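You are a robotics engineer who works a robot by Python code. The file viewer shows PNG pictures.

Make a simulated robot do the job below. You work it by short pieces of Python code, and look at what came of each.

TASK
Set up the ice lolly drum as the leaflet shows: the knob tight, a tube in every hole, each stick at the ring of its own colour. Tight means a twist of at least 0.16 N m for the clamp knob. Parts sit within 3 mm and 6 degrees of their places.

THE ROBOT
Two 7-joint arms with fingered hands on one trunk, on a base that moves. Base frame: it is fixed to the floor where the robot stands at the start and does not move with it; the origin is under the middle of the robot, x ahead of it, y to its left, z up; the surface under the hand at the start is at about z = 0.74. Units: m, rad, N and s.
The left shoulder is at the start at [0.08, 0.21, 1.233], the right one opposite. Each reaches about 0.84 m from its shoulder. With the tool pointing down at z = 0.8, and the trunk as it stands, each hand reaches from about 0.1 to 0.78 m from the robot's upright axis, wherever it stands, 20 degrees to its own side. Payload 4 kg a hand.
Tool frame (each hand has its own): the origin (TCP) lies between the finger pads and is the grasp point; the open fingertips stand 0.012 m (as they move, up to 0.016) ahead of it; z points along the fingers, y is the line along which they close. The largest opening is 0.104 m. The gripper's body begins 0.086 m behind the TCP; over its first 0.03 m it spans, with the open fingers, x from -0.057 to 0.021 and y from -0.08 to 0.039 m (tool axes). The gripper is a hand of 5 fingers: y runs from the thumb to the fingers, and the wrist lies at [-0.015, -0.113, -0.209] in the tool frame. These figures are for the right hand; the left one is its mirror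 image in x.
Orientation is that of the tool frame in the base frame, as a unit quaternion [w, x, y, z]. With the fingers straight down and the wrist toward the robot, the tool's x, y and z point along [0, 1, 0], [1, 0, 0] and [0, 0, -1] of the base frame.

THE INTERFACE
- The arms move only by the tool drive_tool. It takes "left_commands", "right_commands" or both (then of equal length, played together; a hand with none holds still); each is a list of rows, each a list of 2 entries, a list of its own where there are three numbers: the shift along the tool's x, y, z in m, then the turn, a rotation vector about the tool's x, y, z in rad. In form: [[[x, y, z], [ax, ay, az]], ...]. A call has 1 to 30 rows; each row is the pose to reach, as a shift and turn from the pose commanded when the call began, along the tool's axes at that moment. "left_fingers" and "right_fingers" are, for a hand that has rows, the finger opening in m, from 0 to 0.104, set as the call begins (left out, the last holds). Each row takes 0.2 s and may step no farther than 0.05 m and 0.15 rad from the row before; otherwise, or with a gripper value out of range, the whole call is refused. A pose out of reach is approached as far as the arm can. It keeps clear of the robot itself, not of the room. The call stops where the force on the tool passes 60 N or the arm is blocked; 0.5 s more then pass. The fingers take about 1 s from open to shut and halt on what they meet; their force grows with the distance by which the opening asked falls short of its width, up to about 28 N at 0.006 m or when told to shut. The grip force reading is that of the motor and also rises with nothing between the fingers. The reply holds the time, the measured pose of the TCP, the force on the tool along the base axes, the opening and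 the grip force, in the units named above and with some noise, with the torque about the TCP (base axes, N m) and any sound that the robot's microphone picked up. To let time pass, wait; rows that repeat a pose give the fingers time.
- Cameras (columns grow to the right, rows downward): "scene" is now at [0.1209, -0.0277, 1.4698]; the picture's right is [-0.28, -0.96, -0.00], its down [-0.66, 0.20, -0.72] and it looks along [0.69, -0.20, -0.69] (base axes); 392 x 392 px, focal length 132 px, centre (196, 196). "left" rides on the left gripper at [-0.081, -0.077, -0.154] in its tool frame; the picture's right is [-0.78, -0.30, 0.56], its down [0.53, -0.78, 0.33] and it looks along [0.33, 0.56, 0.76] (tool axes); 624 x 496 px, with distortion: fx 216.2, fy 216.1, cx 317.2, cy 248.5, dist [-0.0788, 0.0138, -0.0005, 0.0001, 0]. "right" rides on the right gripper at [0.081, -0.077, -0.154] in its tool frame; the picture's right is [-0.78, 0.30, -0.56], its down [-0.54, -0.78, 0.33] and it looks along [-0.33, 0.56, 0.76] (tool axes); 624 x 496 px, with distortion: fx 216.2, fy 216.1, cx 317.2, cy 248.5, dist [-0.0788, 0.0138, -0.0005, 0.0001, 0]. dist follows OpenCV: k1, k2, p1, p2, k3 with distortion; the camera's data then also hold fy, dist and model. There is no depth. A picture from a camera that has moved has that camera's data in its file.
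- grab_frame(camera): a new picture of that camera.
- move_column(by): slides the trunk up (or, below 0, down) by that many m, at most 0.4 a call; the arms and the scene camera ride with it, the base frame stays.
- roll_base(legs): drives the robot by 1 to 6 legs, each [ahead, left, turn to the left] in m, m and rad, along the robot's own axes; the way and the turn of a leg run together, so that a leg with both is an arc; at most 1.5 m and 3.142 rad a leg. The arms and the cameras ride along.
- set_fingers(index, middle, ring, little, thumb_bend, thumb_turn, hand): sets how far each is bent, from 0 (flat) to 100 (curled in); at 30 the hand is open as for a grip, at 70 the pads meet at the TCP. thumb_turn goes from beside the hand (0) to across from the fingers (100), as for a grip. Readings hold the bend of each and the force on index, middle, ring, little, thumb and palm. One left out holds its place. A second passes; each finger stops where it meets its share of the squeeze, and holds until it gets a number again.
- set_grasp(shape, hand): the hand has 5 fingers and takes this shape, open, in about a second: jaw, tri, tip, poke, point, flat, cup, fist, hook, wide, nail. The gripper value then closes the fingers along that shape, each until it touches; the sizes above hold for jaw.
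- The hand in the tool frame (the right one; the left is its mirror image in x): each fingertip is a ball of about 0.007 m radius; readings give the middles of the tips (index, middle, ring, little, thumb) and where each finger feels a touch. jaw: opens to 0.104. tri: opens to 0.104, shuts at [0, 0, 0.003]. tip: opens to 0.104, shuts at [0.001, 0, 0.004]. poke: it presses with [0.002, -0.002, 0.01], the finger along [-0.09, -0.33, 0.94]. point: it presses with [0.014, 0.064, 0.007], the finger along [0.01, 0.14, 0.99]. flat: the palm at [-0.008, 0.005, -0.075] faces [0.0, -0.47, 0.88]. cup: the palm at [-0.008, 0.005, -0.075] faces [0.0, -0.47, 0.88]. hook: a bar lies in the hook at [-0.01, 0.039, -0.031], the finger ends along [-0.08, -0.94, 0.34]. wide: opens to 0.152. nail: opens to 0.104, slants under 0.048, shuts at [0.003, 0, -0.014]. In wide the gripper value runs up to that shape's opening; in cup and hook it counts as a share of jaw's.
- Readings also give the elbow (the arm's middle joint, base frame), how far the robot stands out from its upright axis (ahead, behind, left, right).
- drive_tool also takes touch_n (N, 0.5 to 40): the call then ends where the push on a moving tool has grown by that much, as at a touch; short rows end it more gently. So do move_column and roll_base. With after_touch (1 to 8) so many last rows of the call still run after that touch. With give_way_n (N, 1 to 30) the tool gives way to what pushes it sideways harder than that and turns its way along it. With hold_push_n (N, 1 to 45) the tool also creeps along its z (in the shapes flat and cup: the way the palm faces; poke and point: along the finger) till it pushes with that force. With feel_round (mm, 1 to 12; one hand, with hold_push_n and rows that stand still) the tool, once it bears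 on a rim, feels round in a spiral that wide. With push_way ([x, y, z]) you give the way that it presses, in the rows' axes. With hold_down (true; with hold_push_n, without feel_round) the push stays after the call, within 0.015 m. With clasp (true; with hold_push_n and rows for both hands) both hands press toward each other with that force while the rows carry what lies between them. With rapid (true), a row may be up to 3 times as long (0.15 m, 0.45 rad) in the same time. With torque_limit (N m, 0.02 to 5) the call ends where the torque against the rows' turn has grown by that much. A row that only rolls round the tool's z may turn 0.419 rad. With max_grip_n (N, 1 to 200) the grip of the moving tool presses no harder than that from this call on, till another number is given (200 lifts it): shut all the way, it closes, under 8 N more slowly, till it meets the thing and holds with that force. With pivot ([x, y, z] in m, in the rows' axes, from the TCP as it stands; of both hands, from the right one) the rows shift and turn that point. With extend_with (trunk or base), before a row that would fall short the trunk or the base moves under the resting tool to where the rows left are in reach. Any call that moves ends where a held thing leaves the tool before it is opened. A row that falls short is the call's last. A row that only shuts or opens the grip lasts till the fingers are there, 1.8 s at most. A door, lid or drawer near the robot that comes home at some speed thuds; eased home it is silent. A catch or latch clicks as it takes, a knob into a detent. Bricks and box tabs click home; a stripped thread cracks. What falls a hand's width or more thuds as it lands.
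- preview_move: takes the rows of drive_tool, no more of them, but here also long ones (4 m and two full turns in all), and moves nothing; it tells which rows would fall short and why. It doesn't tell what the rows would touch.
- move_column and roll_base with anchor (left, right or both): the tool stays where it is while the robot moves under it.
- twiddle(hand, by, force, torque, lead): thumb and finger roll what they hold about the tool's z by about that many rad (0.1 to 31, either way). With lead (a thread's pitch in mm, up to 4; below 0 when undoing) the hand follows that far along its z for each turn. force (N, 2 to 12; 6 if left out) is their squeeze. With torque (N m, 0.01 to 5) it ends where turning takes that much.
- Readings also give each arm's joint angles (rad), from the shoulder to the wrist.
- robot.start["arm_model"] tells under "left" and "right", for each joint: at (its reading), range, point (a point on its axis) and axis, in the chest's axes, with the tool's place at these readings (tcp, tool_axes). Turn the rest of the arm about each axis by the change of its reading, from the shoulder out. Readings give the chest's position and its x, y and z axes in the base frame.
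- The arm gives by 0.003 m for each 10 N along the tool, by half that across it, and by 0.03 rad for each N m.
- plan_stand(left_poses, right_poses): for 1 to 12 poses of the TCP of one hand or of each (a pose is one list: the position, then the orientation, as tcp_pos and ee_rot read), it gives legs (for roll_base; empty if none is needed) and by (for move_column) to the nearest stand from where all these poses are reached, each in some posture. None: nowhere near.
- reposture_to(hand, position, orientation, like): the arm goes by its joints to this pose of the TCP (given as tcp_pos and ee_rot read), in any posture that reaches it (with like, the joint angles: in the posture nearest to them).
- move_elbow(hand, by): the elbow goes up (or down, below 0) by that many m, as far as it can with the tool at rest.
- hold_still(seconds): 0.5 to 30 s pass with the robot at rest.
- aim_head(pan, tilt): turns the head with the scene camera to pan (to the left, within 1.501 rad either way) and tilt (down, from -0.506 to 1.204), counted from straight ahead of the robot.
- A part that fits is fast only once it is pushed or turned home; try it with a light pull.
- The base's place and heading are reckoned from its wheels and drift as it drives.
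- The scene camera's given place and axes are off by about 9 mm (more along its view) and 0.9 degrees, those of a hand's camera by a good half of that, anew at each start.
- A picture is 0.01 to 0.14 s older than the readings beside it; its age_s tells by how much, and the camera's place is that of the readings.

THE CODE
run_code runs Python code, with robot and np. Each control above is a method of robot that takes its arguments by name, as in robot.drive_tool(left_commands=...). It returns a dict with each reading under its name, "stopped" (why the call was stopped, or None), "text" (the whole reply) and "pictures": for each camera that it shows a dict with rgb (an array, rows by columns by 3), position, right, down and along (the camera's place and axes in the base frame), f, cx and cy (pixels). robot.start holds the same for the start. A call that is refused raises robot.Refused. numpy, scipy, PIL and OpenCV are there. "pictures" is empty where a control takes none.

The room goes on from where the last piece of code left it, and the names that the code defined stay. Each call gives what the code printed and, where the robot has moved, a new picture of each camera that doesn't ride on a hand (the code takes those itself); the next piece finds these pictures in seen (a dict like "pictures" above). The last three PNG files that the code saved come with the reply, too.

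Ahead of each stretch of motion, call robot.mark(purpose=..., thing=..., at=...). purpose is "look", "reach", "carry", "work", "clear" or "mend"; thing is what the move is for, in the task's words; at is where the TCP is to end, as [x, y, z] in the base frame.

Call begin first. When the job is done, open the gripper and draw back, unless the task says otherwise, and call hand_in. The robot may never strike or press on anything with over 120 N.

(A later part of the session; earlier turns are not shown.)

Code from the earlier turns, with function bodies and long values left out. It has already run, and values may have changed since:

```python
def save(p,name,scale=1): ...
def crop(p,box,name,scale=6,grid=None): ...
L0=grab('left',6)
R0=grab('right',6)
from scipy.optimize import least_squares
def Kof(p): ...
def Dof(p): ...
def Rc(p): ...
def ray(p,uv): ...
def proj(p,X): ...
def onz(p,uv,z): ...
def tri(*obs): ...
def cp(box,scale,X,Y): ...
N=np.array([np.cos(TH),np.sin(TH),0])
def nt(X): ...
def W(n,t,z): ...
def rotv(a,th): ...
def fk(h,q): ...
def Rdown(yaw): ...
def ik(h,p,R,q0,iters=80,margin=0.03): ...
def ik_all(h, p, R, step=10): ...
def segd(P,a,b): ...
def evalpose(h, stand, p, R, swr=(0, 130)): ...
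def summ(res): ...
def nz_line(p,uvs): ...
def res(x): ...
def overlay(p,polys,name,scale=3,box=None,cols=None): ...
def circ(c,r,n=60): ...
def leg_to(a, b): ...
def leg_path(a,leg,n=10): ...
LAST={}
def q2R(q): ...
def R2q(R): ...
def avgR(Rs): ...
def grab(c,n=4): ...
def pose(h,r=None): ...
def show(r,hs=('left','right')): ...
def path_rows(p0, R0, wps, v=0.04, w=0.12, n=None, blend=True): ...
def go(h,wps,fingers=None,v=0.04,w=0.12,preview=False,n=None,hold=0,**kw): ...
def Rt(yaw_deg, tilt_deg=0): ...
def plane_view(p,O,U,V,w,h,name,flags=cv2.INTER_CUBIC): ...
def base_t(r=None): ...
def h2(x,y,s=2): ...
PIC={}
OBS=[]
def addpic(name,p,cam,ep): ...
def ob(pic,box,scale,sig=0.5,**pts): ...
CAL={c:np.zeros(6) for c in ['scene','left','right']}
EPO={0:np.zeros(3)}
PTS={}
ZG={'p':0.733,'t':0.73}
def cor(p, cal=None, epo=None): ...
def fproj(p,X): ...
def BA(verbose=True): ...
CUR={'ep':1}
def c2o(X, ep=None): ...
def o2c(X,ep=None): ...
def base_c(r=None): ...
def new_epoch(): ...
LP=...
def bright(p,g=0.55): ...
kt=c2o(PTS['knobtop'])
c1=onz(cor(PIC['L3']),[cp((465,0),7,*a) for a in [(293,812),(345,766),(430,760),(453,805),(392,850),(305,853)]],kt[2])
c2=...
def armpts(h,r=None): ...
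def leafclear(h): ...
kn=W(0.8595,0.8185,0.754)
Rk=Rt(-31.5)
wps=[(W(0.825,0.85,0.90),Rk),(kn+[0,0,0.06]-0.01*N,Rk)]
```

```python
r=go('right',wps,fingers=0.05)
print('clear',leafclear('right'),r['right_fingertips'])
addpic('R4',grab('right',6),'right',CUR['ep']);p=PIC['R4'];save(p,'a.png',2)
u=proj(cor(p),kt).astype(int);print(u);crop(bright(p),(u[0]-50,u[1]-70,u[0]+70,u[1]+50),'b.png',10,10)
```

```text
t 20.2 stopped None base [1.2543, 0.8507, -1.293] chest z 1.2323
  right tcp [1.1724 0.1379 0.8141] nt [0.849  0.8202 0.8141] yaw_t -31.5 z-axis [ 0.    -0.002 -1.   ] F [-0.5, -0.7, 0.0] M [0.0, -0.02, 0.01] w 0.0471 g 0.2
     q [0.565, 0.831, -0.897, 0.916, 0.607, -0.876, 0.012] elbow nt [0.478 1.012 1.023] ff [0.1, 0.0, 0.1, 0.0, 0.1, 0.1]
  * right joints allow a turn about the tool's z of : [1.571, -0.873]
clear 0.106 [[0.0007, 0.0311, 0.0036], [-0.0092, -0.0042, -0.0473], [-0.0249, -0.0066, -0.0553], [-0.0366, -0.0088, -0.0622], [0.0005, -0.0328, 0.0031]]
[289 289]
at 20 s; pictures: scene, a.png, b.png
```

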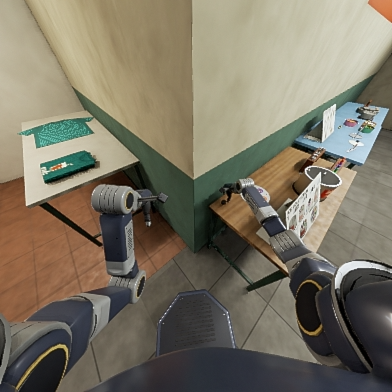

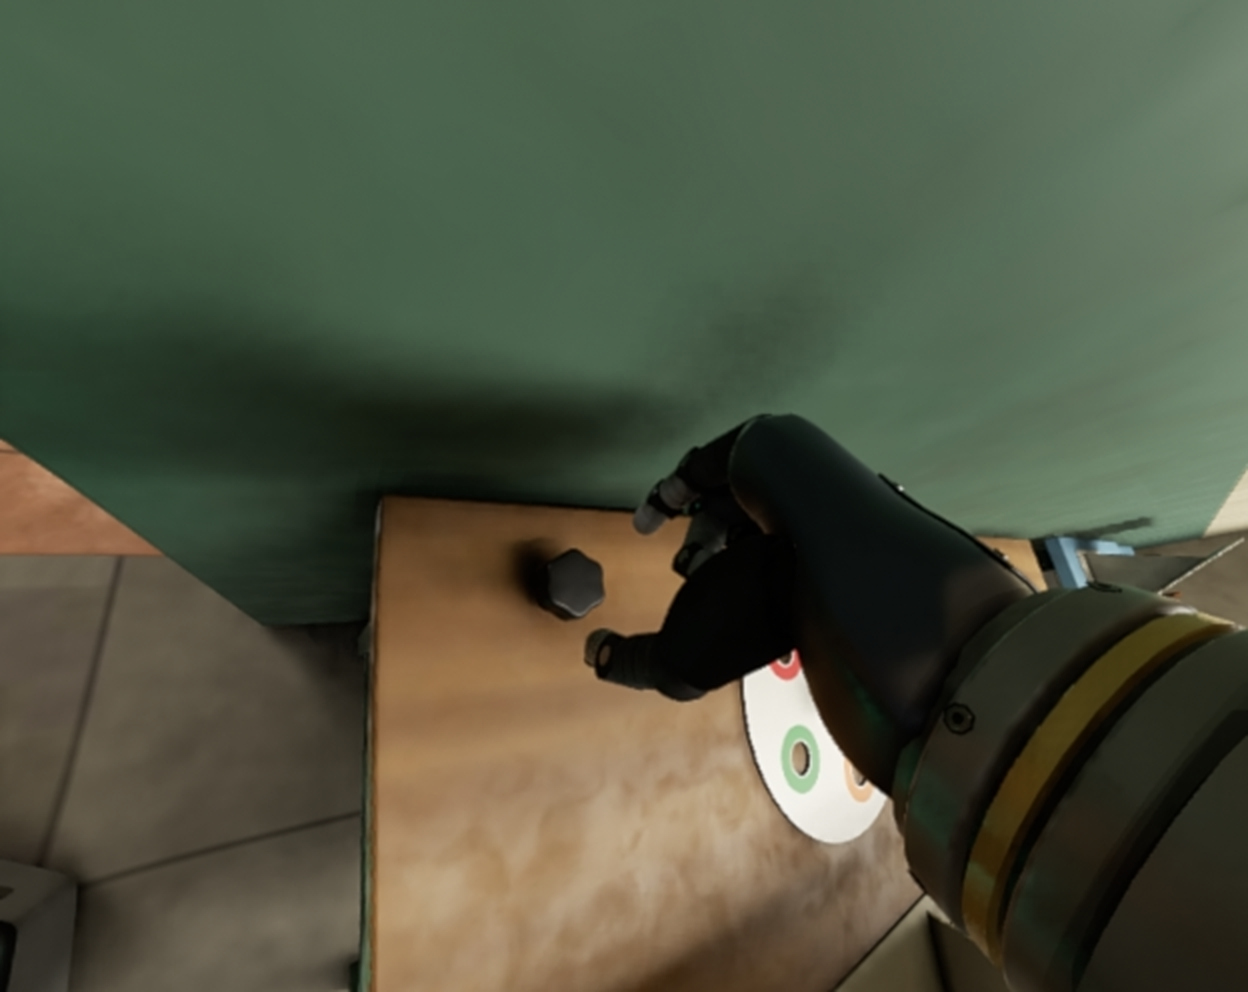

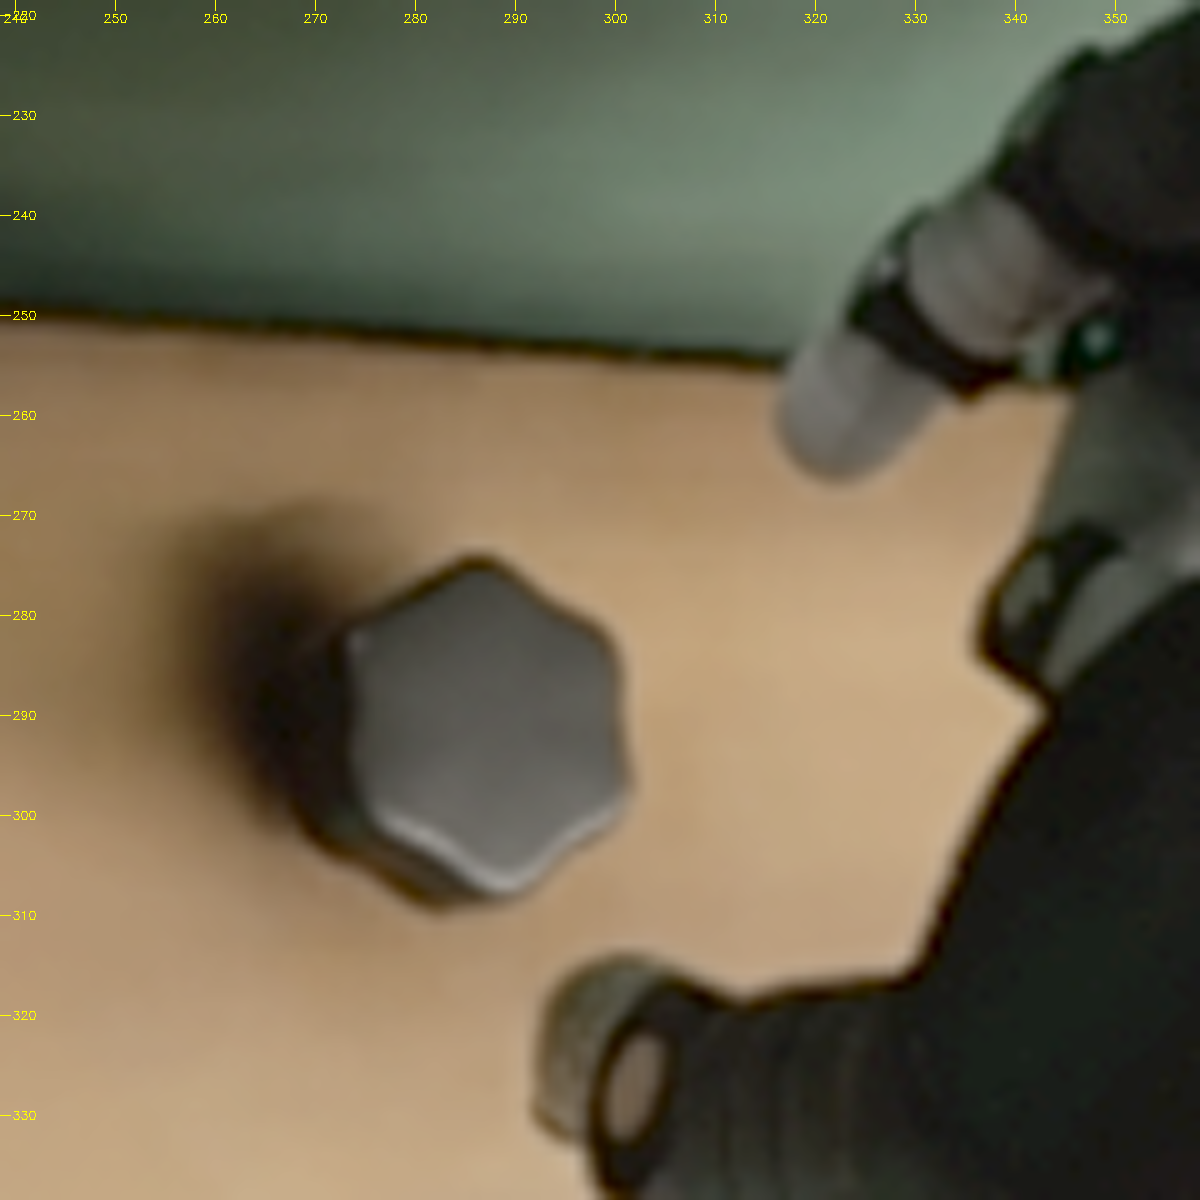

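```python
bx=(239,219)
cs=[(484,556),(612,632),(632,795),(505,897),(368,818),(345,632)]
ob('R4',bx,10,0.3,knobtop=np.mean(cs,0))
ob('R4',(0,0),2,0.6,t_BL=(383,497),p_green=(800,759))
BA(False)
kt=c2o(PTS['knobtop']);p=cor(PIC['R4']);print(nt(kt))
c=onz(p,[cp(bx,10,*a) for a in cs],kt[2]);d=nt(c-c.mean(0));print(nt(c.mean(0)),np.linalg.norm(d,axis=1),np.degrees(np.arctan2(d[:,1],d[:,0])).round(0)%60)
# lower corner of the head
for z in [0.742,0.744,0.746,0.748]: print(z,(proj(p,np.r_[c[3,:2],z])-bx+0.5)*10,'seen (440,908)')
tp,R=pose('right');tips=tp+np.array(r['right_fingertips'])@R.T
overlay(bright(p),[tips[[0]],tips[[4]],circ(tips[0],0.007),circ(tips[4],0.007),c],'a.png',10,(239,219,359,339))
```

```text
scene rot deg [0.32 0.3  0.07] pos mm [ 1. -3. -2.] sd [0.13 0.12 0.1 ] [1.7 2.6 1.8]
left rot deg [ 0.37  0.46 -0.36] pos mm [ 2.8 -4.  -7. ] sd [0.12 0.11 0.11] [1.9 1.4 1.9]
right rot deg [ 0.02 -0.12 -0.48] pos mm [-0.3 -0.9 -0.4] sd [0.09 0.1  0.08] [1.4 1.8 1.7]
{0: array([0., 0., 0.]), 1: array([-0.0176, -0.0112,  0.0099]), 2: array([-0.0209, -0.0043,  0.0161])} {'p': np.float64(0.7413864552158858), 't': np.float64(0.7356370809504076)}
L0 rms 0.36 []
R0 rms 0.21 []
S0 rms 0.30 []
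S1 rms 0.42 []
R1 rms 0.36 []
S2 rms 0.30 []
L2 rms 0.47 []
R2 rms 0.57 []
R3 rms 0.63 []
L3 rms 0.52 []
S3 rms 0.30 []
R4 rms 0.52 []
[0.8575 0.8212 0.7591]
[0.8577 0.821  0.7591] [0.0181 0.0185 0.0185 0.0187 0.0183 0.0192] [57.  0.  0. 57.  1. 58.]
0.742 [434.3692 913.8741] seen (440,908)
0.744 [442.2116 912.0053] seen (440,908)
0.746 [450.158  910.1104] seen (440,908)
0.748 [458.2105 908.189 ] seen (440,908)
at 20 s; pictures: a.png
```

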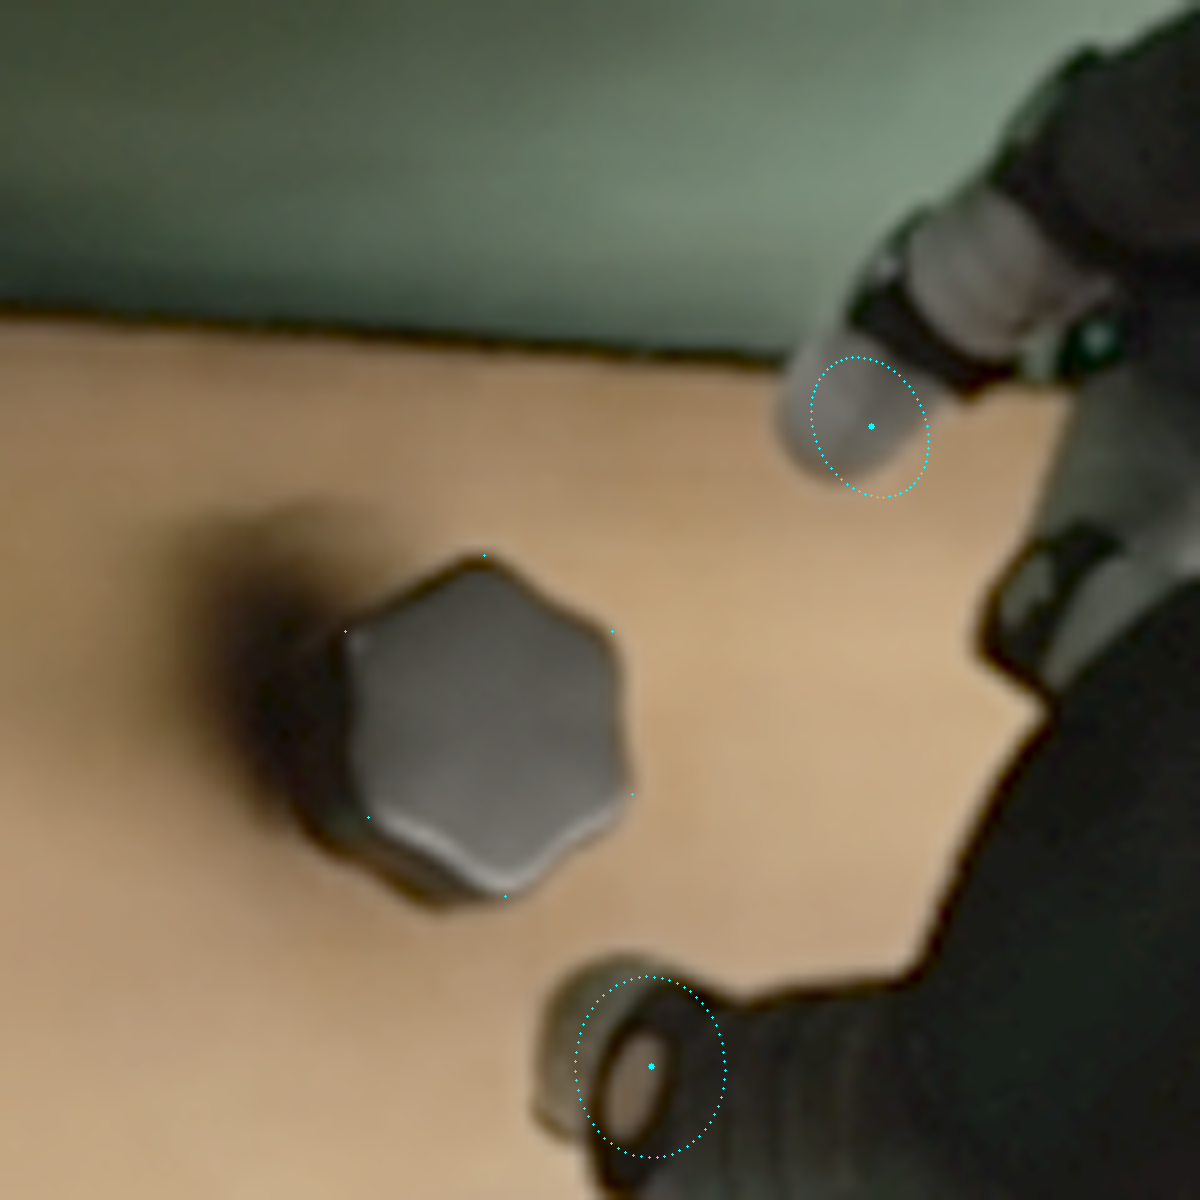

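```python
ps=[robot.grab_frame(camera='right')['pictures']['right'] for i in range(5)]
for q in ps: print(q['position'],q['along'],q['right'])
def mount(p,h,rr):
    tp,R=pose(h,rr);return R.T@(p['position']-tp),R.T@Rc(p)
print(mount(PIC['R4'],'right',r));print(mount(R0,'right',robot.start));print(mount(L0,'left',robot.start))
crop(bright(L0),(270,220,370,390),'a.png',7,10);crop(bright(PIC['L3']),(270,220,370,390),'b.png',7,10);crop(bright(R0),(270,210,370,380),'c.png',7,10)
```

```text
[1.2213 0.2403 0.9676] [-0.111  -0.6407 -0.7597] [-0.615  -0.5562  0.559 ]
[1.2213 0.2403 0.9676] [-0.111  -0.6407 -0.7597] [-0.615  -0.5562  0.559 ]
[1.2213 0.2403 0.9676] [-0.111  -0.6407 -0.7597] [-0.615  -0.5562  0.559 ]
[1.2213 0.2403 0.9676] [-0.111  -0.6407 -0.7597] [-0.615  -0.5562  0.559 ]
[1.2213 0.2403 0.9676] [-0.111  -0.6407 -0.7597] [-0.615  -0.5562  0.559 ]
(array([ 0.0826, -0.0775, -0.1537]), array([[-0.7747, -0.5362, -0.335 ],
       [ 0.2972, -0.7765,  0.5557],
       [-0.5581,  0.331 ,  0.7609]]))
(array([ 0.0816, -0.0762, -0.1542]), array([[-0.7763, -0.5341, -0.3348],
       [ 0.295 , -0.7771,  0.5559],
       [-0.5571,  0.3328,  0.7608]]))
(array([-0.08  , -0.0777, -0.1539]), array([[-0.7766,  0.5343,  0.3337],
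       [-0.2951, -0.7766,  0.5567],
       [ 0.5565,  0.3339,  0.7608]]))
at 20 s; pictures: a.png, b.png, c.png
```

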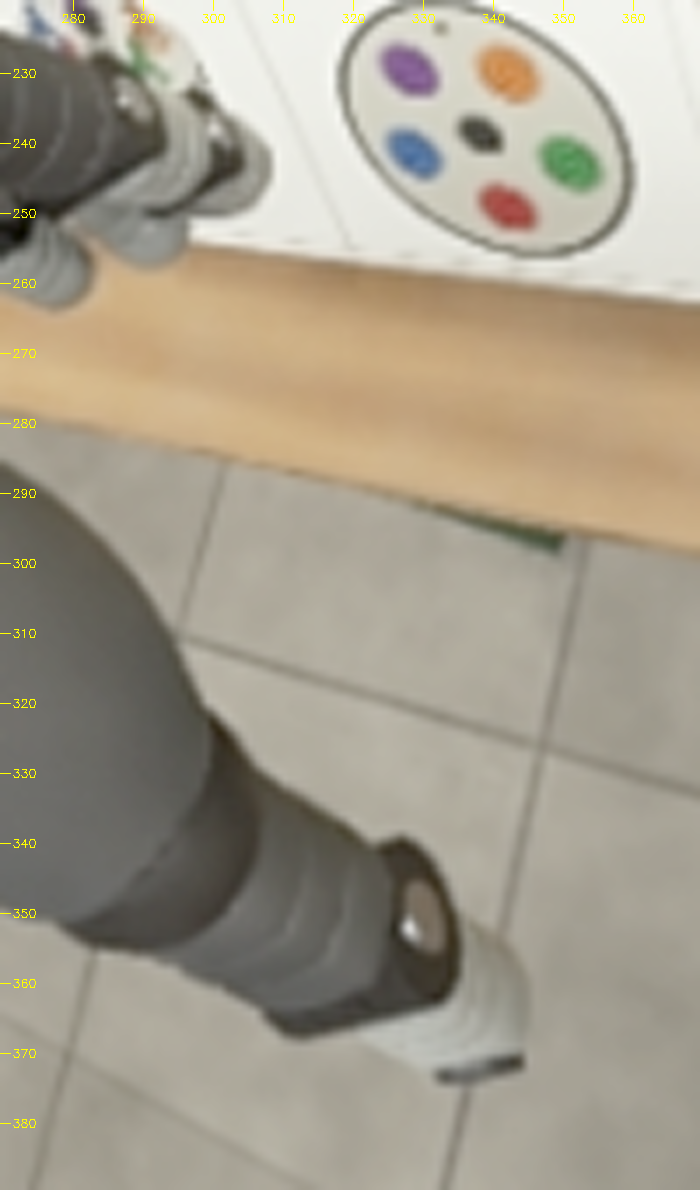

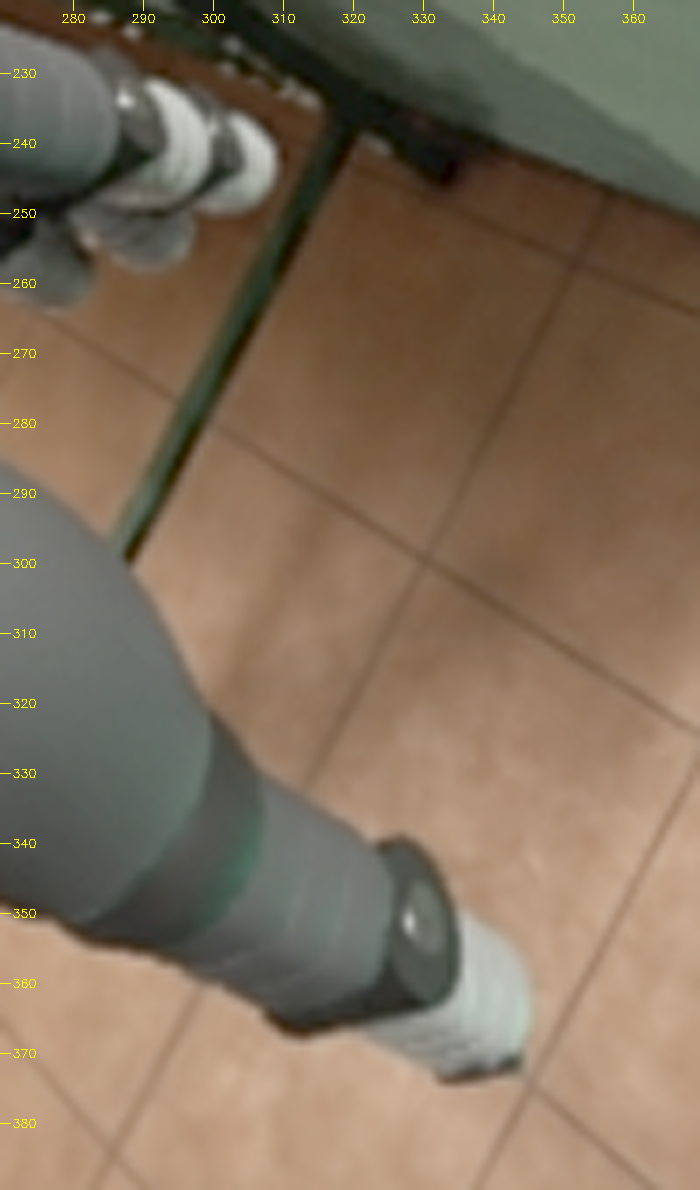

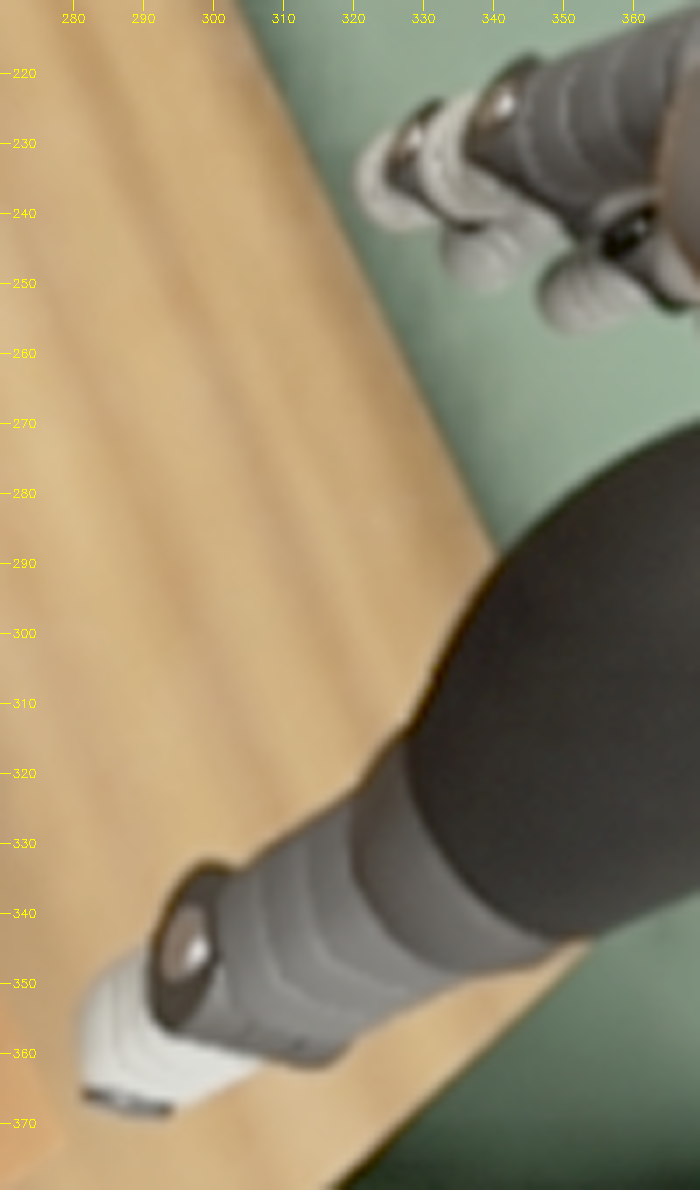

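```python
mr=avgR([mount(PIC['R4'],'right',r)[1],mount(R0,'right',robot.start)[1],np.diag([-1,1,1])@mount(L0,'left',robot.start)[1]@np.diag([-1,1,1])])
MNT={'right':(np.array([0.081,-0.077,-0.154]),mr),'left':(np.array([-0.081,-0.077,-0.154]),np.diag([-1,1,1])@mr@np.diag([-1,1,1]))}
def toolpic(h,cal=None):
    t,M=MNT[h];q=dict(PIC['R0' if h=='right' else 'L0']);q['position']=t;q['right'],q['down'],q['along']=M.T;return cor(q,cal)
def toolpose(p):
    t,M=MNT[p['cam']];R=Rc(p)@M.T;return p['position']-R@t,R
TOBS=[('right',(0.0059,0.0582,0.003),cp((270,210),7,402,184)),('right',(-0.011,0.059,0.0042),cp((270,210),7,488,246)),('right',(-0.0276,0.0589,0.0001),cp((270,210),7,583,290)),('right',(0.0003,-0.0593,0.0021),cp((270,210),7,138,1052)),
('right',(0.0007,0.0311,0.0036),cp(bx,10,845,418)),('right',(0.0005,-0.0328,0.0031),cp(bx,10,616,1040)),
('left',(-0.0068,0.058,0.0039),cp((270,220),7,230,166)),('left',(0.0114,0.0585,0.0039),cp((270,220),7,147,224)),('left',(0.0278,0.0601,-0.0001),cp((270,220),7,50,265)),('left',(0.0003,-0.0587,0.0022),cp((270,220),7,472,1020))]
def tres(cal): return np.array([fproj(toolpic(h,cal[h]),np.array([X]))[0]-uv for h,X,uv in TOBS])
print(tres(CAL).round(1))
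def BA(verbose=False,tsig=1.0,psig=(0.0004,0.0012)):
    names=sorted({o[1] for o in OBS});eps=sorted({PIC[o[0]]['ep'] for o in OBS}-{0})
    for k in names:
        if k not in PTS:
            oo=[(cor(PIC[o[0]],None,EPO[PIC[o[0]]['ep']]),o[2]) for o in OBS if o[1]==k]
            PTS[k]=tri(*oo)[0] if len(oo)>1 else onz(oo[0][0],oo[0][1],0.8)
    cams=['scene','left','right'];zg=sorted(ZG)
    idx={k:i for i,k in enumerate(names)};byp={}
    for o in OBS: byp.setdefault(o[0],[]).append(o)
    pn=list(byp)
    x0=np.r_[np.concatenate([CAL[c] for c in cams]),np.concatenate([EPO.get(e,np.zeros(3)) for e in eps]),[ZG[g] for g in zg],np.concatenate([PIC[n].get('dp',np.zeros(6)) for n in pn]),np.concatenate([PTS[k] for k in names])]
    pre={n:(np.array([idx[o[1]] for o in oo]),np.array([o[2] for o in oo]),np.array([o[3] for o in oo])) for n,oo in byp.items()}
    def un(x):
        cal={c:x[6*i:6*i+6] for i,c in enumerate(cams)};o=18
        epo={0:np.zeros(3)}
        for e in eps: epo[e]=x[o:o+3];o+=3
        z=dict(zip(zg,x[o:o+len(zg)]));o+=len(zg)
        dp=dict(zip(pn,x[o:o+6*len(pn)].reshape(-1,6)));o+=6*len(pn)
        return cal,epo,z,dp,x[o:].reshape(-1,3)
    def f(x):
        cal,epo,z,dp,X=un(x);r=[]
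        for n,(ii,uv,sg) in pre.items():
            p=PIC[n];r.append(((fproj(cor(p,cal[p['cam']]+dp[n],epo[p['ep']]),X[ii])-uv)/sg[:,None]).ravel())
            r+=[dp[n][:3]/psig[1],dp[n][3:]/psig[0]]
        r.append(tres(cal).ravel()/tsig)
        for c in cams: s=1 if c=='scene' else 0.55;r+= [cal[c][:3]/(0.01*s),cal[c][3:]/(0.006*s)]
        for e in eps:r.append(epo[e]/0.03)
        for k in names:
            if k[:2]=='f_':r.append([X[idx[k],2]/0.002])
            elif k[1:2]=='_' and k[0] in z:r.append([(X[idx[k],2]-z[k[0]])/0.0005])
        return np.concatenate(r)
    s=least_squares(f,x0,loss='soft_l1',f_scale=2.0,x_scale=0.01,ftol=1e-5)
    cal,epo,z,dp,X=un(s.x);CAL.update(cal);EPO.update(epo);ZG.update(z);PTS.update(dict(zip(names,X)))
    for n in pn:PIC[n]['dp']=dp[n]
    cov=np.linalg.pinv(s.jac.T@s.jac);sd=np.sqrt(np.diag(cov))
    for i,c in enumerate(cams):print(c,'rot deg',np.degrees(cal[c][:3]).round(2),'pos mm',(cal[c][3:]*1e3).round(1),'sd',np.degrees(sd[6*i:6*i+3]).round(2),(sd[6*i+3:6*i+6]*1e3).round(1))
    print(epo,z);print('tips',tres(cal).round(1).tolist())
    for n,(ii,uv,sg) in pre.items():
        p=PIC[n];e=fproj(cor(p,cal[p['cam']]+dp[n],epo[p['ep']]),X[ii])-uv;m=np.linalg.norm(e,axis=1)
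        print(n,'%.2f'%np.sqrt((m**2).mean()),[(names[i],e[j].round(1).tolist()) for j,i in enumerate(ii) if m[j]>1.2],end='; ')
    print()
    if verbose:
        for k in names:print(k,nt(PTS[k]))
import time;t0=time.time();BA();print(time.time()-t0)
kt=c2o(PTS['knobtop']);print(nt(kt),nt(toolpose(PIC['R4'])[0]),nt(pose('right')[0]))
```

```text
[[ 1.2  0.9]
 [ 0.6  0.8]
 [ 0.9  1.8]
 [ 1.5 -0.6]
 [ 1.1  0.6]
 [ 1.8  2.6]
 [ 0.9 -2.2]
 [-0.2 -1.6]
 [-0.  -1.9]
 [-2.2 -5.1]]
scene rot deg [0.28 0.37 0.2 ] pos mm [ 1.4 -4.4 -1.9] sd [0.14 0.12 0.1 ] [1.7 2.1 1.4]
left rot deg [ 0.38  0.61 -0.14] pos mm [ 2.  -6.3 -5.3] sd [0.13 0.12 0.09] [0.7 0.7 1.1]
right rot deg [-0.06 -0.07 -0.34] pos mm [ 0.6 -0.1  1.2] sd [0.09 0.11 0.09] [0.5 0.5 1. ]
{0: array([0., 0., 0.]), 1: array([-0.0113, -0.0084,  0.0089]), 2: array([-0.0148, -0.0045,  0.0167])} {'p': np.float64(0.7392159770556682), 't': np.float64(0.7339317398084635)}
tips [[0.2, -0.3], [-0.3, -0.3], [0.1, 0.7], [0.1, -0.8], [0.1, -0.4], [0.6, 2.0], [1.0, 0.1], [-0.1, 0.7], [-0.1, 0.4], [-1.0, -1.1]]
L0 0.28 []; R0 0.20 []; S0 0.28 []; S1 0.39 []; R1 0.28 []; S2 0.27 []; L2 0.42 []; R2 0.41 []; R3 0.39 []; L3 0.43 []; S3 0.17 []; R4 0.35 []; 
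3.9801697731018066
[0.8574 0.8187 0.7571] [0.8493 0.8217 0.8138] [0.849  0.8202 0.8141]
at 20 s; pictures: none, as the robot has not moved
```

```python
def pose(h,r=None):
    if r is not None: return np.array(r[h+'_tcp_pos']),q2R(r[h+'_ee_rot'])
    p=robot.grab_frame(camera=h)['pictures'][h];p['cam']=h
    return toolpose(p)
def still(h,n=1,fingers=None,**kw):
    a={h+'_commands':[[[0,0,0],[0,0,0]]]*n};a.update(kw)
    if fingers is not None:a[h+'_fingers']=float(fingers)
    return show(robot.drive_tool(**a),(h,))
tg=np.r_[kt[:2],0.753]-Rk@[0.0006,-0.0009,0]
robot.mark(purpose='reach',thing='the clamp knob',at=tg.tolist())
r=go('right',[(tg+[0,0,0.025],Rk),(tg,Rk)],v=0.018)
print(nt(pose('right')[0]),nt(tg),leafclear('right'))
addpic('R5',grab('right',4),'right',CUR['ep']);crop(bright(PIC['R5']),(260,230,380,350),'a.png',8,10)
```

```text
t 21.8 stopped None base [1.2543, 0.8507, -1.293] chest z 1.2323
  right tcp [1.1767 0.1279 0.7535] nt [0.8585 0.8148 0.7535] yaw_t -31.5 z-axis [-0.     0.002 -1.   ] F [0.5, -0.5, -0.6] M [0.02, -0.01, 0.0] w 0.0471 g 0.1
     q [0.449, 0.84, -0.862, 0.637, 0.677, -0.674, -0.087] elbow nt [0.503 1.021 1.024] ff [0.0, 0.1, 0.0, 0.0, 0.0, 0.0]
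  * right joints allow a turn about the tool's z of : [1.222, -0.524]
[0.8602 0.8156 0.7525] [0.8578 0.8177 0.753 ] 0.118
at 22 s; pictures: scene, a.png
```

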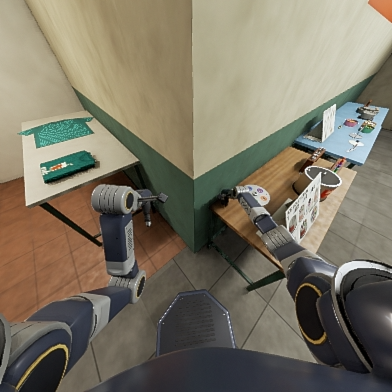

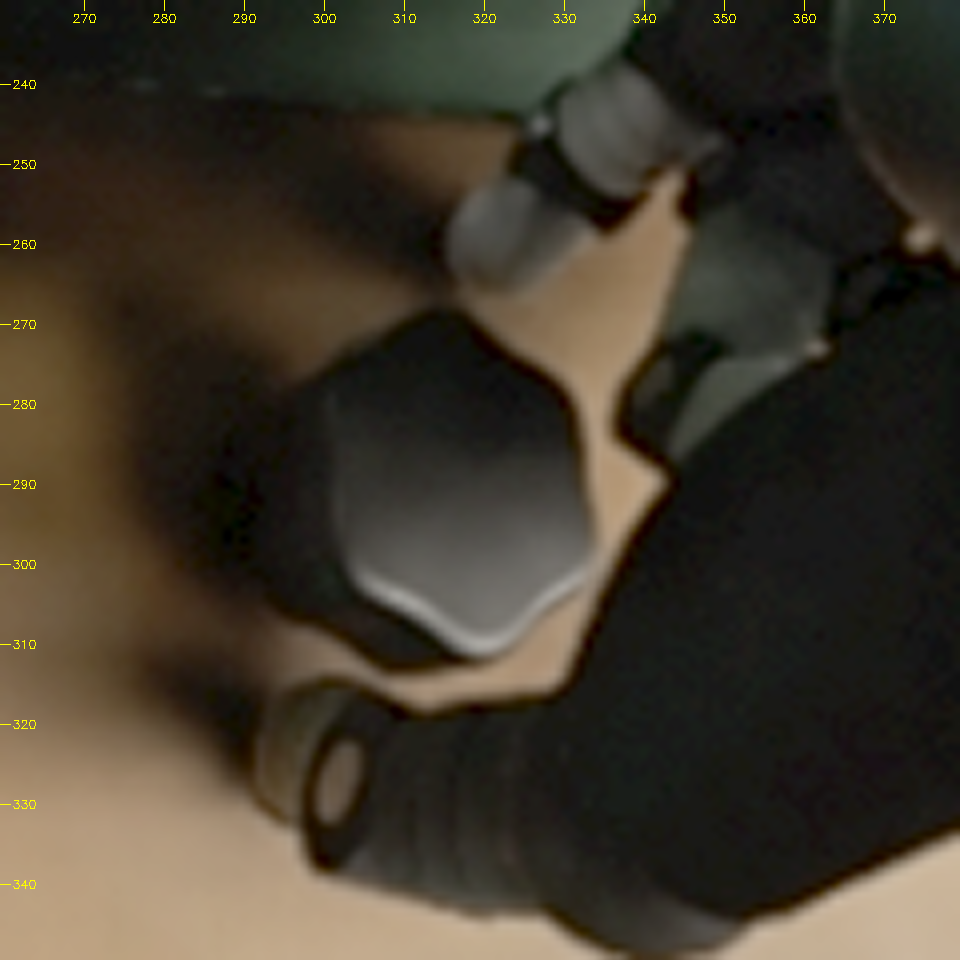

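```python
bx=(260,230)
cs=[(443,306),(574,393),(598,570),(482,658),(348,566),(322,388)]
p=cor(PIC['R5']);c=onz(p,[cp(bx,8,*a) for a in cs],kt[2]);tp,R=toolpose(PIC['R5'])
d=(c-c.mean(0))@R;print(nt(c.mean(0)),(c.mean(0)-tp)@R,np.linalg.norm(d,axis=1),np.degrees(np.arctan2(d[:,1],d[:,0])).round(0)%60)
X,e=tri((cor(PIC['R4']),cp((239,219),10,*np.mean([(484,556),(612,632),(632,795),(505,897),(368,818),(345,632)],0))),(p,cp(bx,8,*np.mean(cs,0))));print(nt(X),e)
```

```text
[0.8585 0.8172 0.7571] [ 0.0004 -0.0023 -0.0045] [0.0187 0.0186 0.0192 0.0185 0.0175 0.0188] [0. 1. 3. 2. 2. 1.]
[0.8567 0.8223 0.7634] [array([-0. , -0.6]), array([0. , 0.8])]
at 22 s; pictures: none, as the robot has not moved
```

```python
r=show(robot.drive_tool(right_commands=[[[0,-0.0013,-0.0005],[0,0,0]]]*3,right_fingers=0.0,max_grip_n=12),('right',));print(r['right_fingertips'])
addpic('R6',grab('right',4),'right',CUR['ep']);crop(bright(PIC['R6']),(260,230,380,350),'a.png',8,10)
```

```text
t 22.9 stopped None base [1.2543, 0.8507, -1.293] chest z 1.2323
  right tcp [1.1769 0.1286 0.7542] nt [0.8583 0.8155 0.7542] yaw_t -31.5 z-axis [-0.002 -0.    -1.   ] F [-0.2, 0.7, 1.6] M [0.03, 0.0, -0.01] w 0.0324 g 11.7
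     q [0.454, 0.836, -0.864, 0.649, 0.672, -0.679, -0.084] elbow nt [0.502 1.021 1.019] ff [6.3, 0.0, 0.0, 0.1, 6.4, 0.0]
  * left_mean force : [0.2, 0.1, -0.02]
  * right_mean force : [0.35, 0.1, 0.16]
  * right_touch : [[0.0013, 0.0171, 0.0026], None, None, None, [0.0008, -0.0202, 0.0026]]
  * right joints allow a turn about the tool's z of : [1.222, -0.524]
[[-0.0003, 0.0214, 0.004], [-0.0083, -0.0041, -0.0486], [-0.0252, -0.0067, -0.057], [-0.0361, -0.0076, -0.0628], [-0.0002, -0.0244, 0.0028]]
at 23 s; pictures: scene, a.png
```

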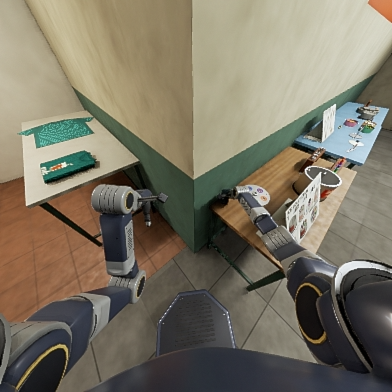

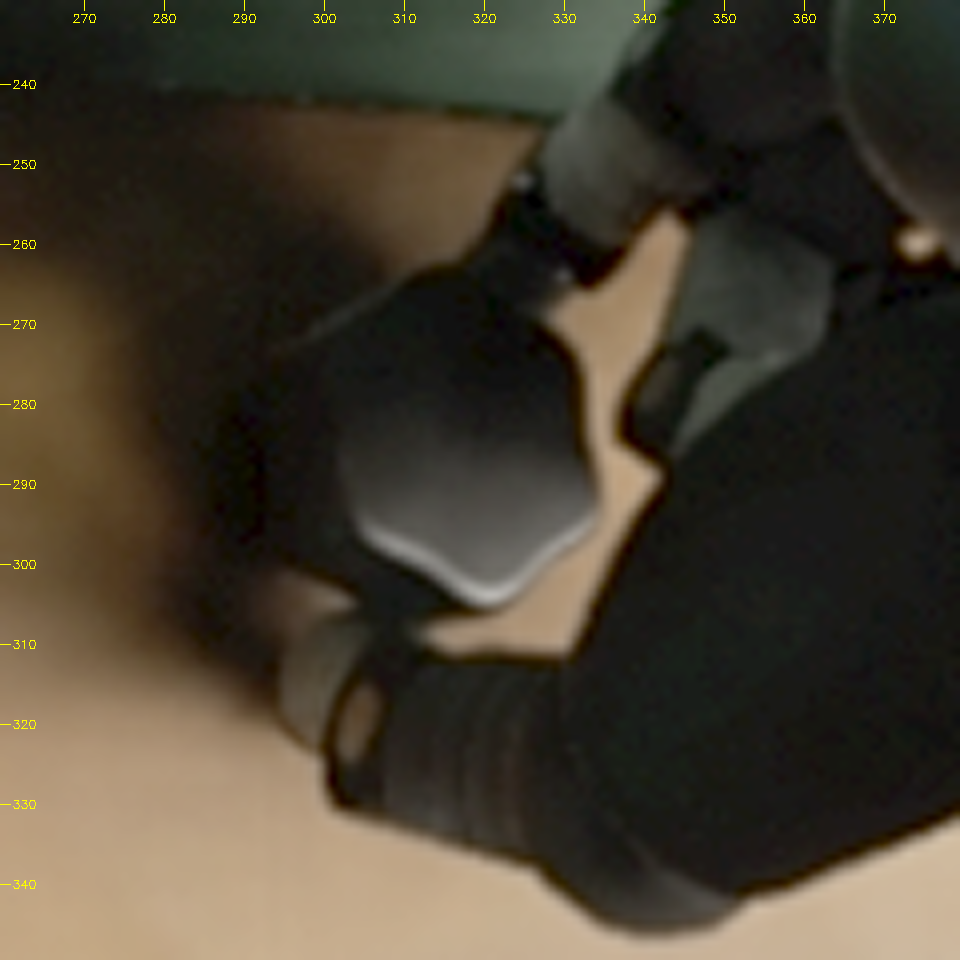

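```python
cs6=[(450,262),(578,350),(600,517),(487,608),(352,520),(326,345)]
tpic=toolpic('right')
for z in [-0.003,-0.006,-0.009,-0.012]:
    c=onz(tpic,[cp(bx,8,*a) for a in cs6],z);d=c-c.mean(0);print(z,c.mean(0),np.linalg.norm(d,axis=1).mean())
print(nt(toolpose(PIC['R6'])[0]),nt(toolpose(PIC['R5'])[0]))
tips=np.array(r['right_fingertips'])
def sph(p,c,rad):
    d=c-p['position'];d/=np.linalg.norm(d);u=np.cross(d,[0,0,1.]);u/=np.linalg.norm(u);v=np.cross(d,u);a=np.linspace(0,6.28,50)[:,None];return c+rad*(np.cos(a)*u+np.sin(a)*v)
tpic['rgb']=bright(PIC['R6'],0.4)['rgb']
overlay(tpic,[sph(tpic,tips[0],0.007),sph(tpic,tips[4],0.007),np.array([r['right_touch'][0],r['right_touch'][4]])],'a.png',10,(270,240,360,330))
```

```text
-0.003 [ 0.0009  0.0035 -0.003 ] 0.018815731365390907
-0.006 [ 0.0025  0.0019 -0.006 ] 0.018440395171772896
-0.009 [ 0.0041  0.0003 -0.009 ] 0.018065058978154892
-0.012 [ 0.0057 -0.0013 -0.012 ] 0.017689722784536885
[0.8586 0.8158 0.7538] [0.8602 0.8156 0.7525]
at 23 s; pictures: a.png
```

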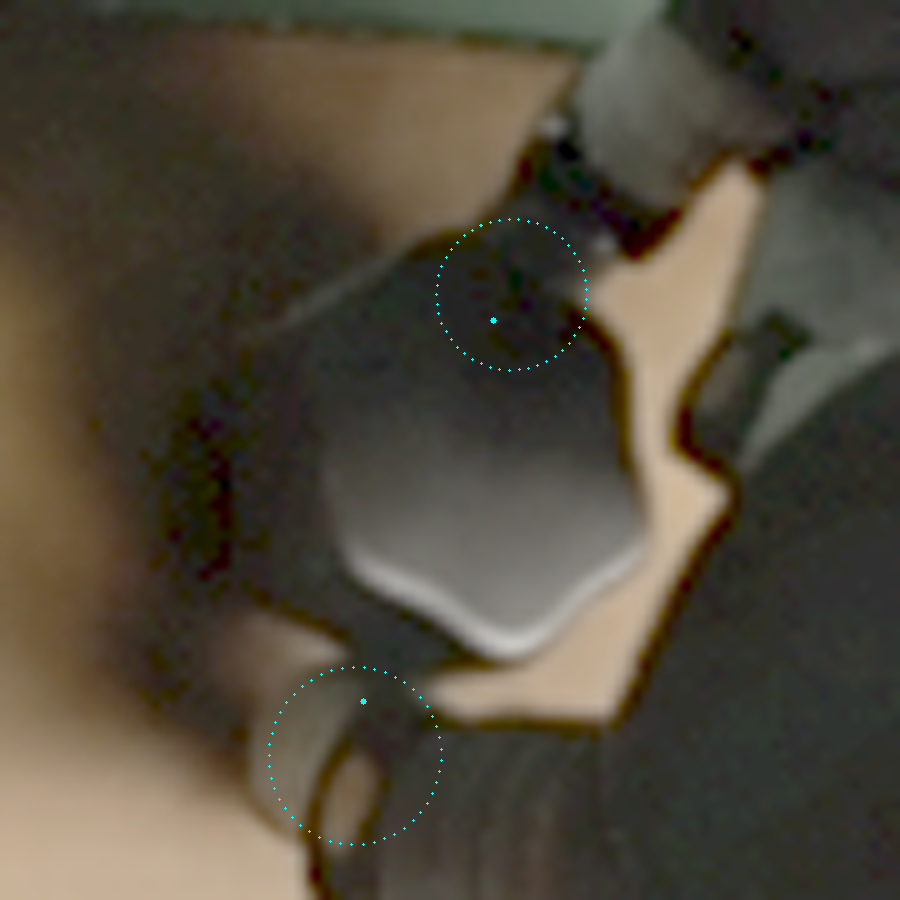

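```python
def rel(x,y,z,r=None):
    bx_,by_,h=(r or LAST['r'])['robot x, y, heading'];return np.array([bx_,by_,0])+rotv([0,0,1],h)@[x,y,z]
def Rrel(yaw,tilt=0):
    return Rdown(LAST['r']['robot x, y, heading'][2]+np.radians(yaw))@rotv([1,0,0],-np.radians(tilt))
def go2(wl,wr,lf=None,rf=None,v=0.04,w=0.12,preview=False,**kw):
    pl,Rl=pose('left');pr,Rr=pose('right')
    n=max(len(path_rows(pl,Rl,wl,v,w)),len(path_rows(pr,Rr,wr,v,w)))
    a=dict(left_commands=path_rows(pl,Rl,wl,v,w,n),right_commands=path_rows(pr,Rr,wr,v,w,n))
    if preview: print(n,robot.preview_move(**a)['text']);return
    if lf is not None:a['left_fingers']=float(lf)
    if rf is not None:a['right_fingers']=float(rf)
    return show(robot.drive_tool(**a,**kw))
p0,R0r=pose('right')
wr=[(p0+[0,0,0.05]-0.005*N,Rk),(W(0.81,0.87,0.92),Rk),(rel(0.47,-0.19,1.07),Rrel(0,12))]
wl=[(rel(0.44,0.07,1.03),Rrel(-15,15))]
go2(wl,wr,preview=True)
a=base_c();lgP=leg_to(a,(0.45,1.2,-1.35));print(a,lgP)
for p in leg_path(a,lgP,8):
    Rb=rotv([0,0,1],p[2])[:2,:2]
    print(p.round(2),'Lcorner',(p[:2]+Rb@[0.525,0.115]).round(2),'R',(p[:2]+Rb@[0.47,-0.19]).round(2),'Relb',(p[:2]+Rb@[0.196,-0.358]).round(2))
```

```text
12 every row is in reach
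left fingertips at the last pose, as now bent (base frame): [[1.438, 0.391, 1.043], [1.455, 0.39, 1.043], [1.472, 0.39, 1.047], [1.487, 0.398, 1.064], [1.442, 0.504, 1.014]]
right fingertips at the last pose, as now bent (base frame): [[1.205, 0.326, 1.071], [1.187, 0.358, 1.117], [1.17, 0.358, 1.124], [1.159, 0.357, 1.13], [1.193, 0.37, 1.062]]
[ 0.4732  1.4242 -0.6253] [0.1782423906207748, -0.14603344358141054, -0.7247306411279973]
[ 0.48  1.4  -0.72] Lcorner [0.95 1.14] R [0.71 0.94] Relb [0.39 1.  ]
[ 0.48  1.37 -0.81] Lcorner [0.93 1.07] R [0.67 0.9 ] Relb [0.36 0.98]
[ 0.48  1.34 -0.9 ] Lcorner [0.9 1. ] R [0.63 0.85] Relb [0.33 0.96]
[ 0.48  1.31 -0.99] Lcorner [0.87 0.94] R [0.58 0.81] Relb [0.29 0.95]
[ 0.48  1.28 -1.08] Lcorner [0.83 0.87] R [0.53 0.78] Relb [0.26 0.94]
[ 0.47  1.25 -1.17] Lcorner [0.78 0.82] R [0.48 0.75] Relb [0.22 0.93]
[ 0.46  1.23 -1.26] Lcorner [0.73 0.76] R [0.42 0.72] Relb [0.18 0.93]
[ 0.45  1.2  -1.35] Lcorner [0.68 0.71] R [0.37 0.7 ] Relb [0.14 0.93]
at 23 s; pictures: scene
```

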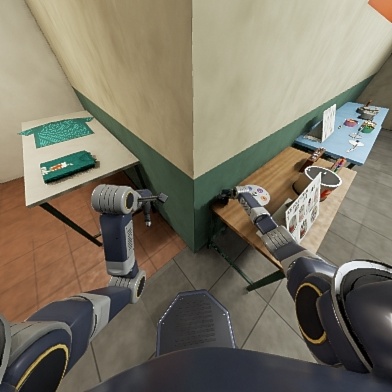

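```python
wl=[(rel(0.45,0.09,1.06),Rrel(-15,18))]
go2(wl,wr,preview=True)
robot.mark(purpose='carry',thing='the clamp knob',at=wr[-1][0].tolist())
r=go2(wl,wr)
print(r['right_fingertips'],r.get('right_touch'))
for n_,c in [('R7','right'),('L7','left')]: addpic(n_,grab(c,6),c,CUR['ep'])
save(PIC['L7'],'a.png',2);crop(bright(PIC['R7']),(260,230,380,350),'b.png',8,10)
u=proj(cor(PIC['L7']),toolpose(PIC['R7'])[0]);print(u)
```

```text
12 every row is in reach
left fingertips at the last pose, as now bent (base frame): [[1.46, 0.387, 1.076], [1.477, 0.386, 1.076], [1.494, 0.387, 1.08], [1.509, 0.396, 1.097], [1.464, 0.499, 1.041]]
right fingertips at the last pose, as now bent (base frame): [[1.205, 0.326, 1.071], [1.187, 0.358, 1.117], [1.17, 0.358, 1.124], [1.159, 0.357, 1.13], [1.193, 0.37, 1.062]]
t 26.4 stopped None base [1.2543, 0.8507, -1.293] chest z 1.2324
  left tcp [1.4638 0.4427 1.061 ] nt [0.8961 1.2392 1.061 ] yaw_t -51.6 z-axis [ 0.005 -0.312 -0.95 ] F [0.7, -0.1, 1.0] M [-0.01, 0.01, -0.01] w 0.1038 g 0.1
     q [-0.129, 0.396, -0.159, 2.29, 0.019, -1.717, 0.065] elbow nt [0.74  1.49  0.949] ff [0.0, 0.0, 0.0, 0.0, 0.1, 0.1]
  right tcp [1.2001 0.3473 1.0704] nt [0.7442 1.0035 1.0704] yaw_t -37.1 z-axis [ 0.059 -0.195 -0.979] F [0.3, 0.4, -0.2] M [0.03, 0.05, 0.03] w 0.0289 g 12.0
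     q [0.738, 0.799, -0.892, 2.206, 0.405, -1.805, 0.559] elbow nt [0.442 1.014 1.017] ff [8.8, 0.0, 0.0, 0.1, 10.4, 0.1]
  * right_touch : [[0.0014, 0.0166, 0.0006], None, None, None, [0.0008, -0.0189, 0.003]]
  * left joints allow a turn about the tool's z of : [4.189, -3.491]
  * right joints allow a turn about the tool's z of : [0.349, -4.014]
[[0.0001, 0.0202, 0.0043], [-0.0094, -0.0034, -0.0595], [-0.0252, -0.0055, -0.0648], [-0.0379, -0.0049, -0.0707], [-0.0002, -0.0244, 0.0028]] [[0.0014, 0.0166, 0.0006], None, None, None, [0.0008, -0.0189, 0.003]]
[528.1307  65.8885]
at 26 s; pictures: scene, a.png, b.png
```

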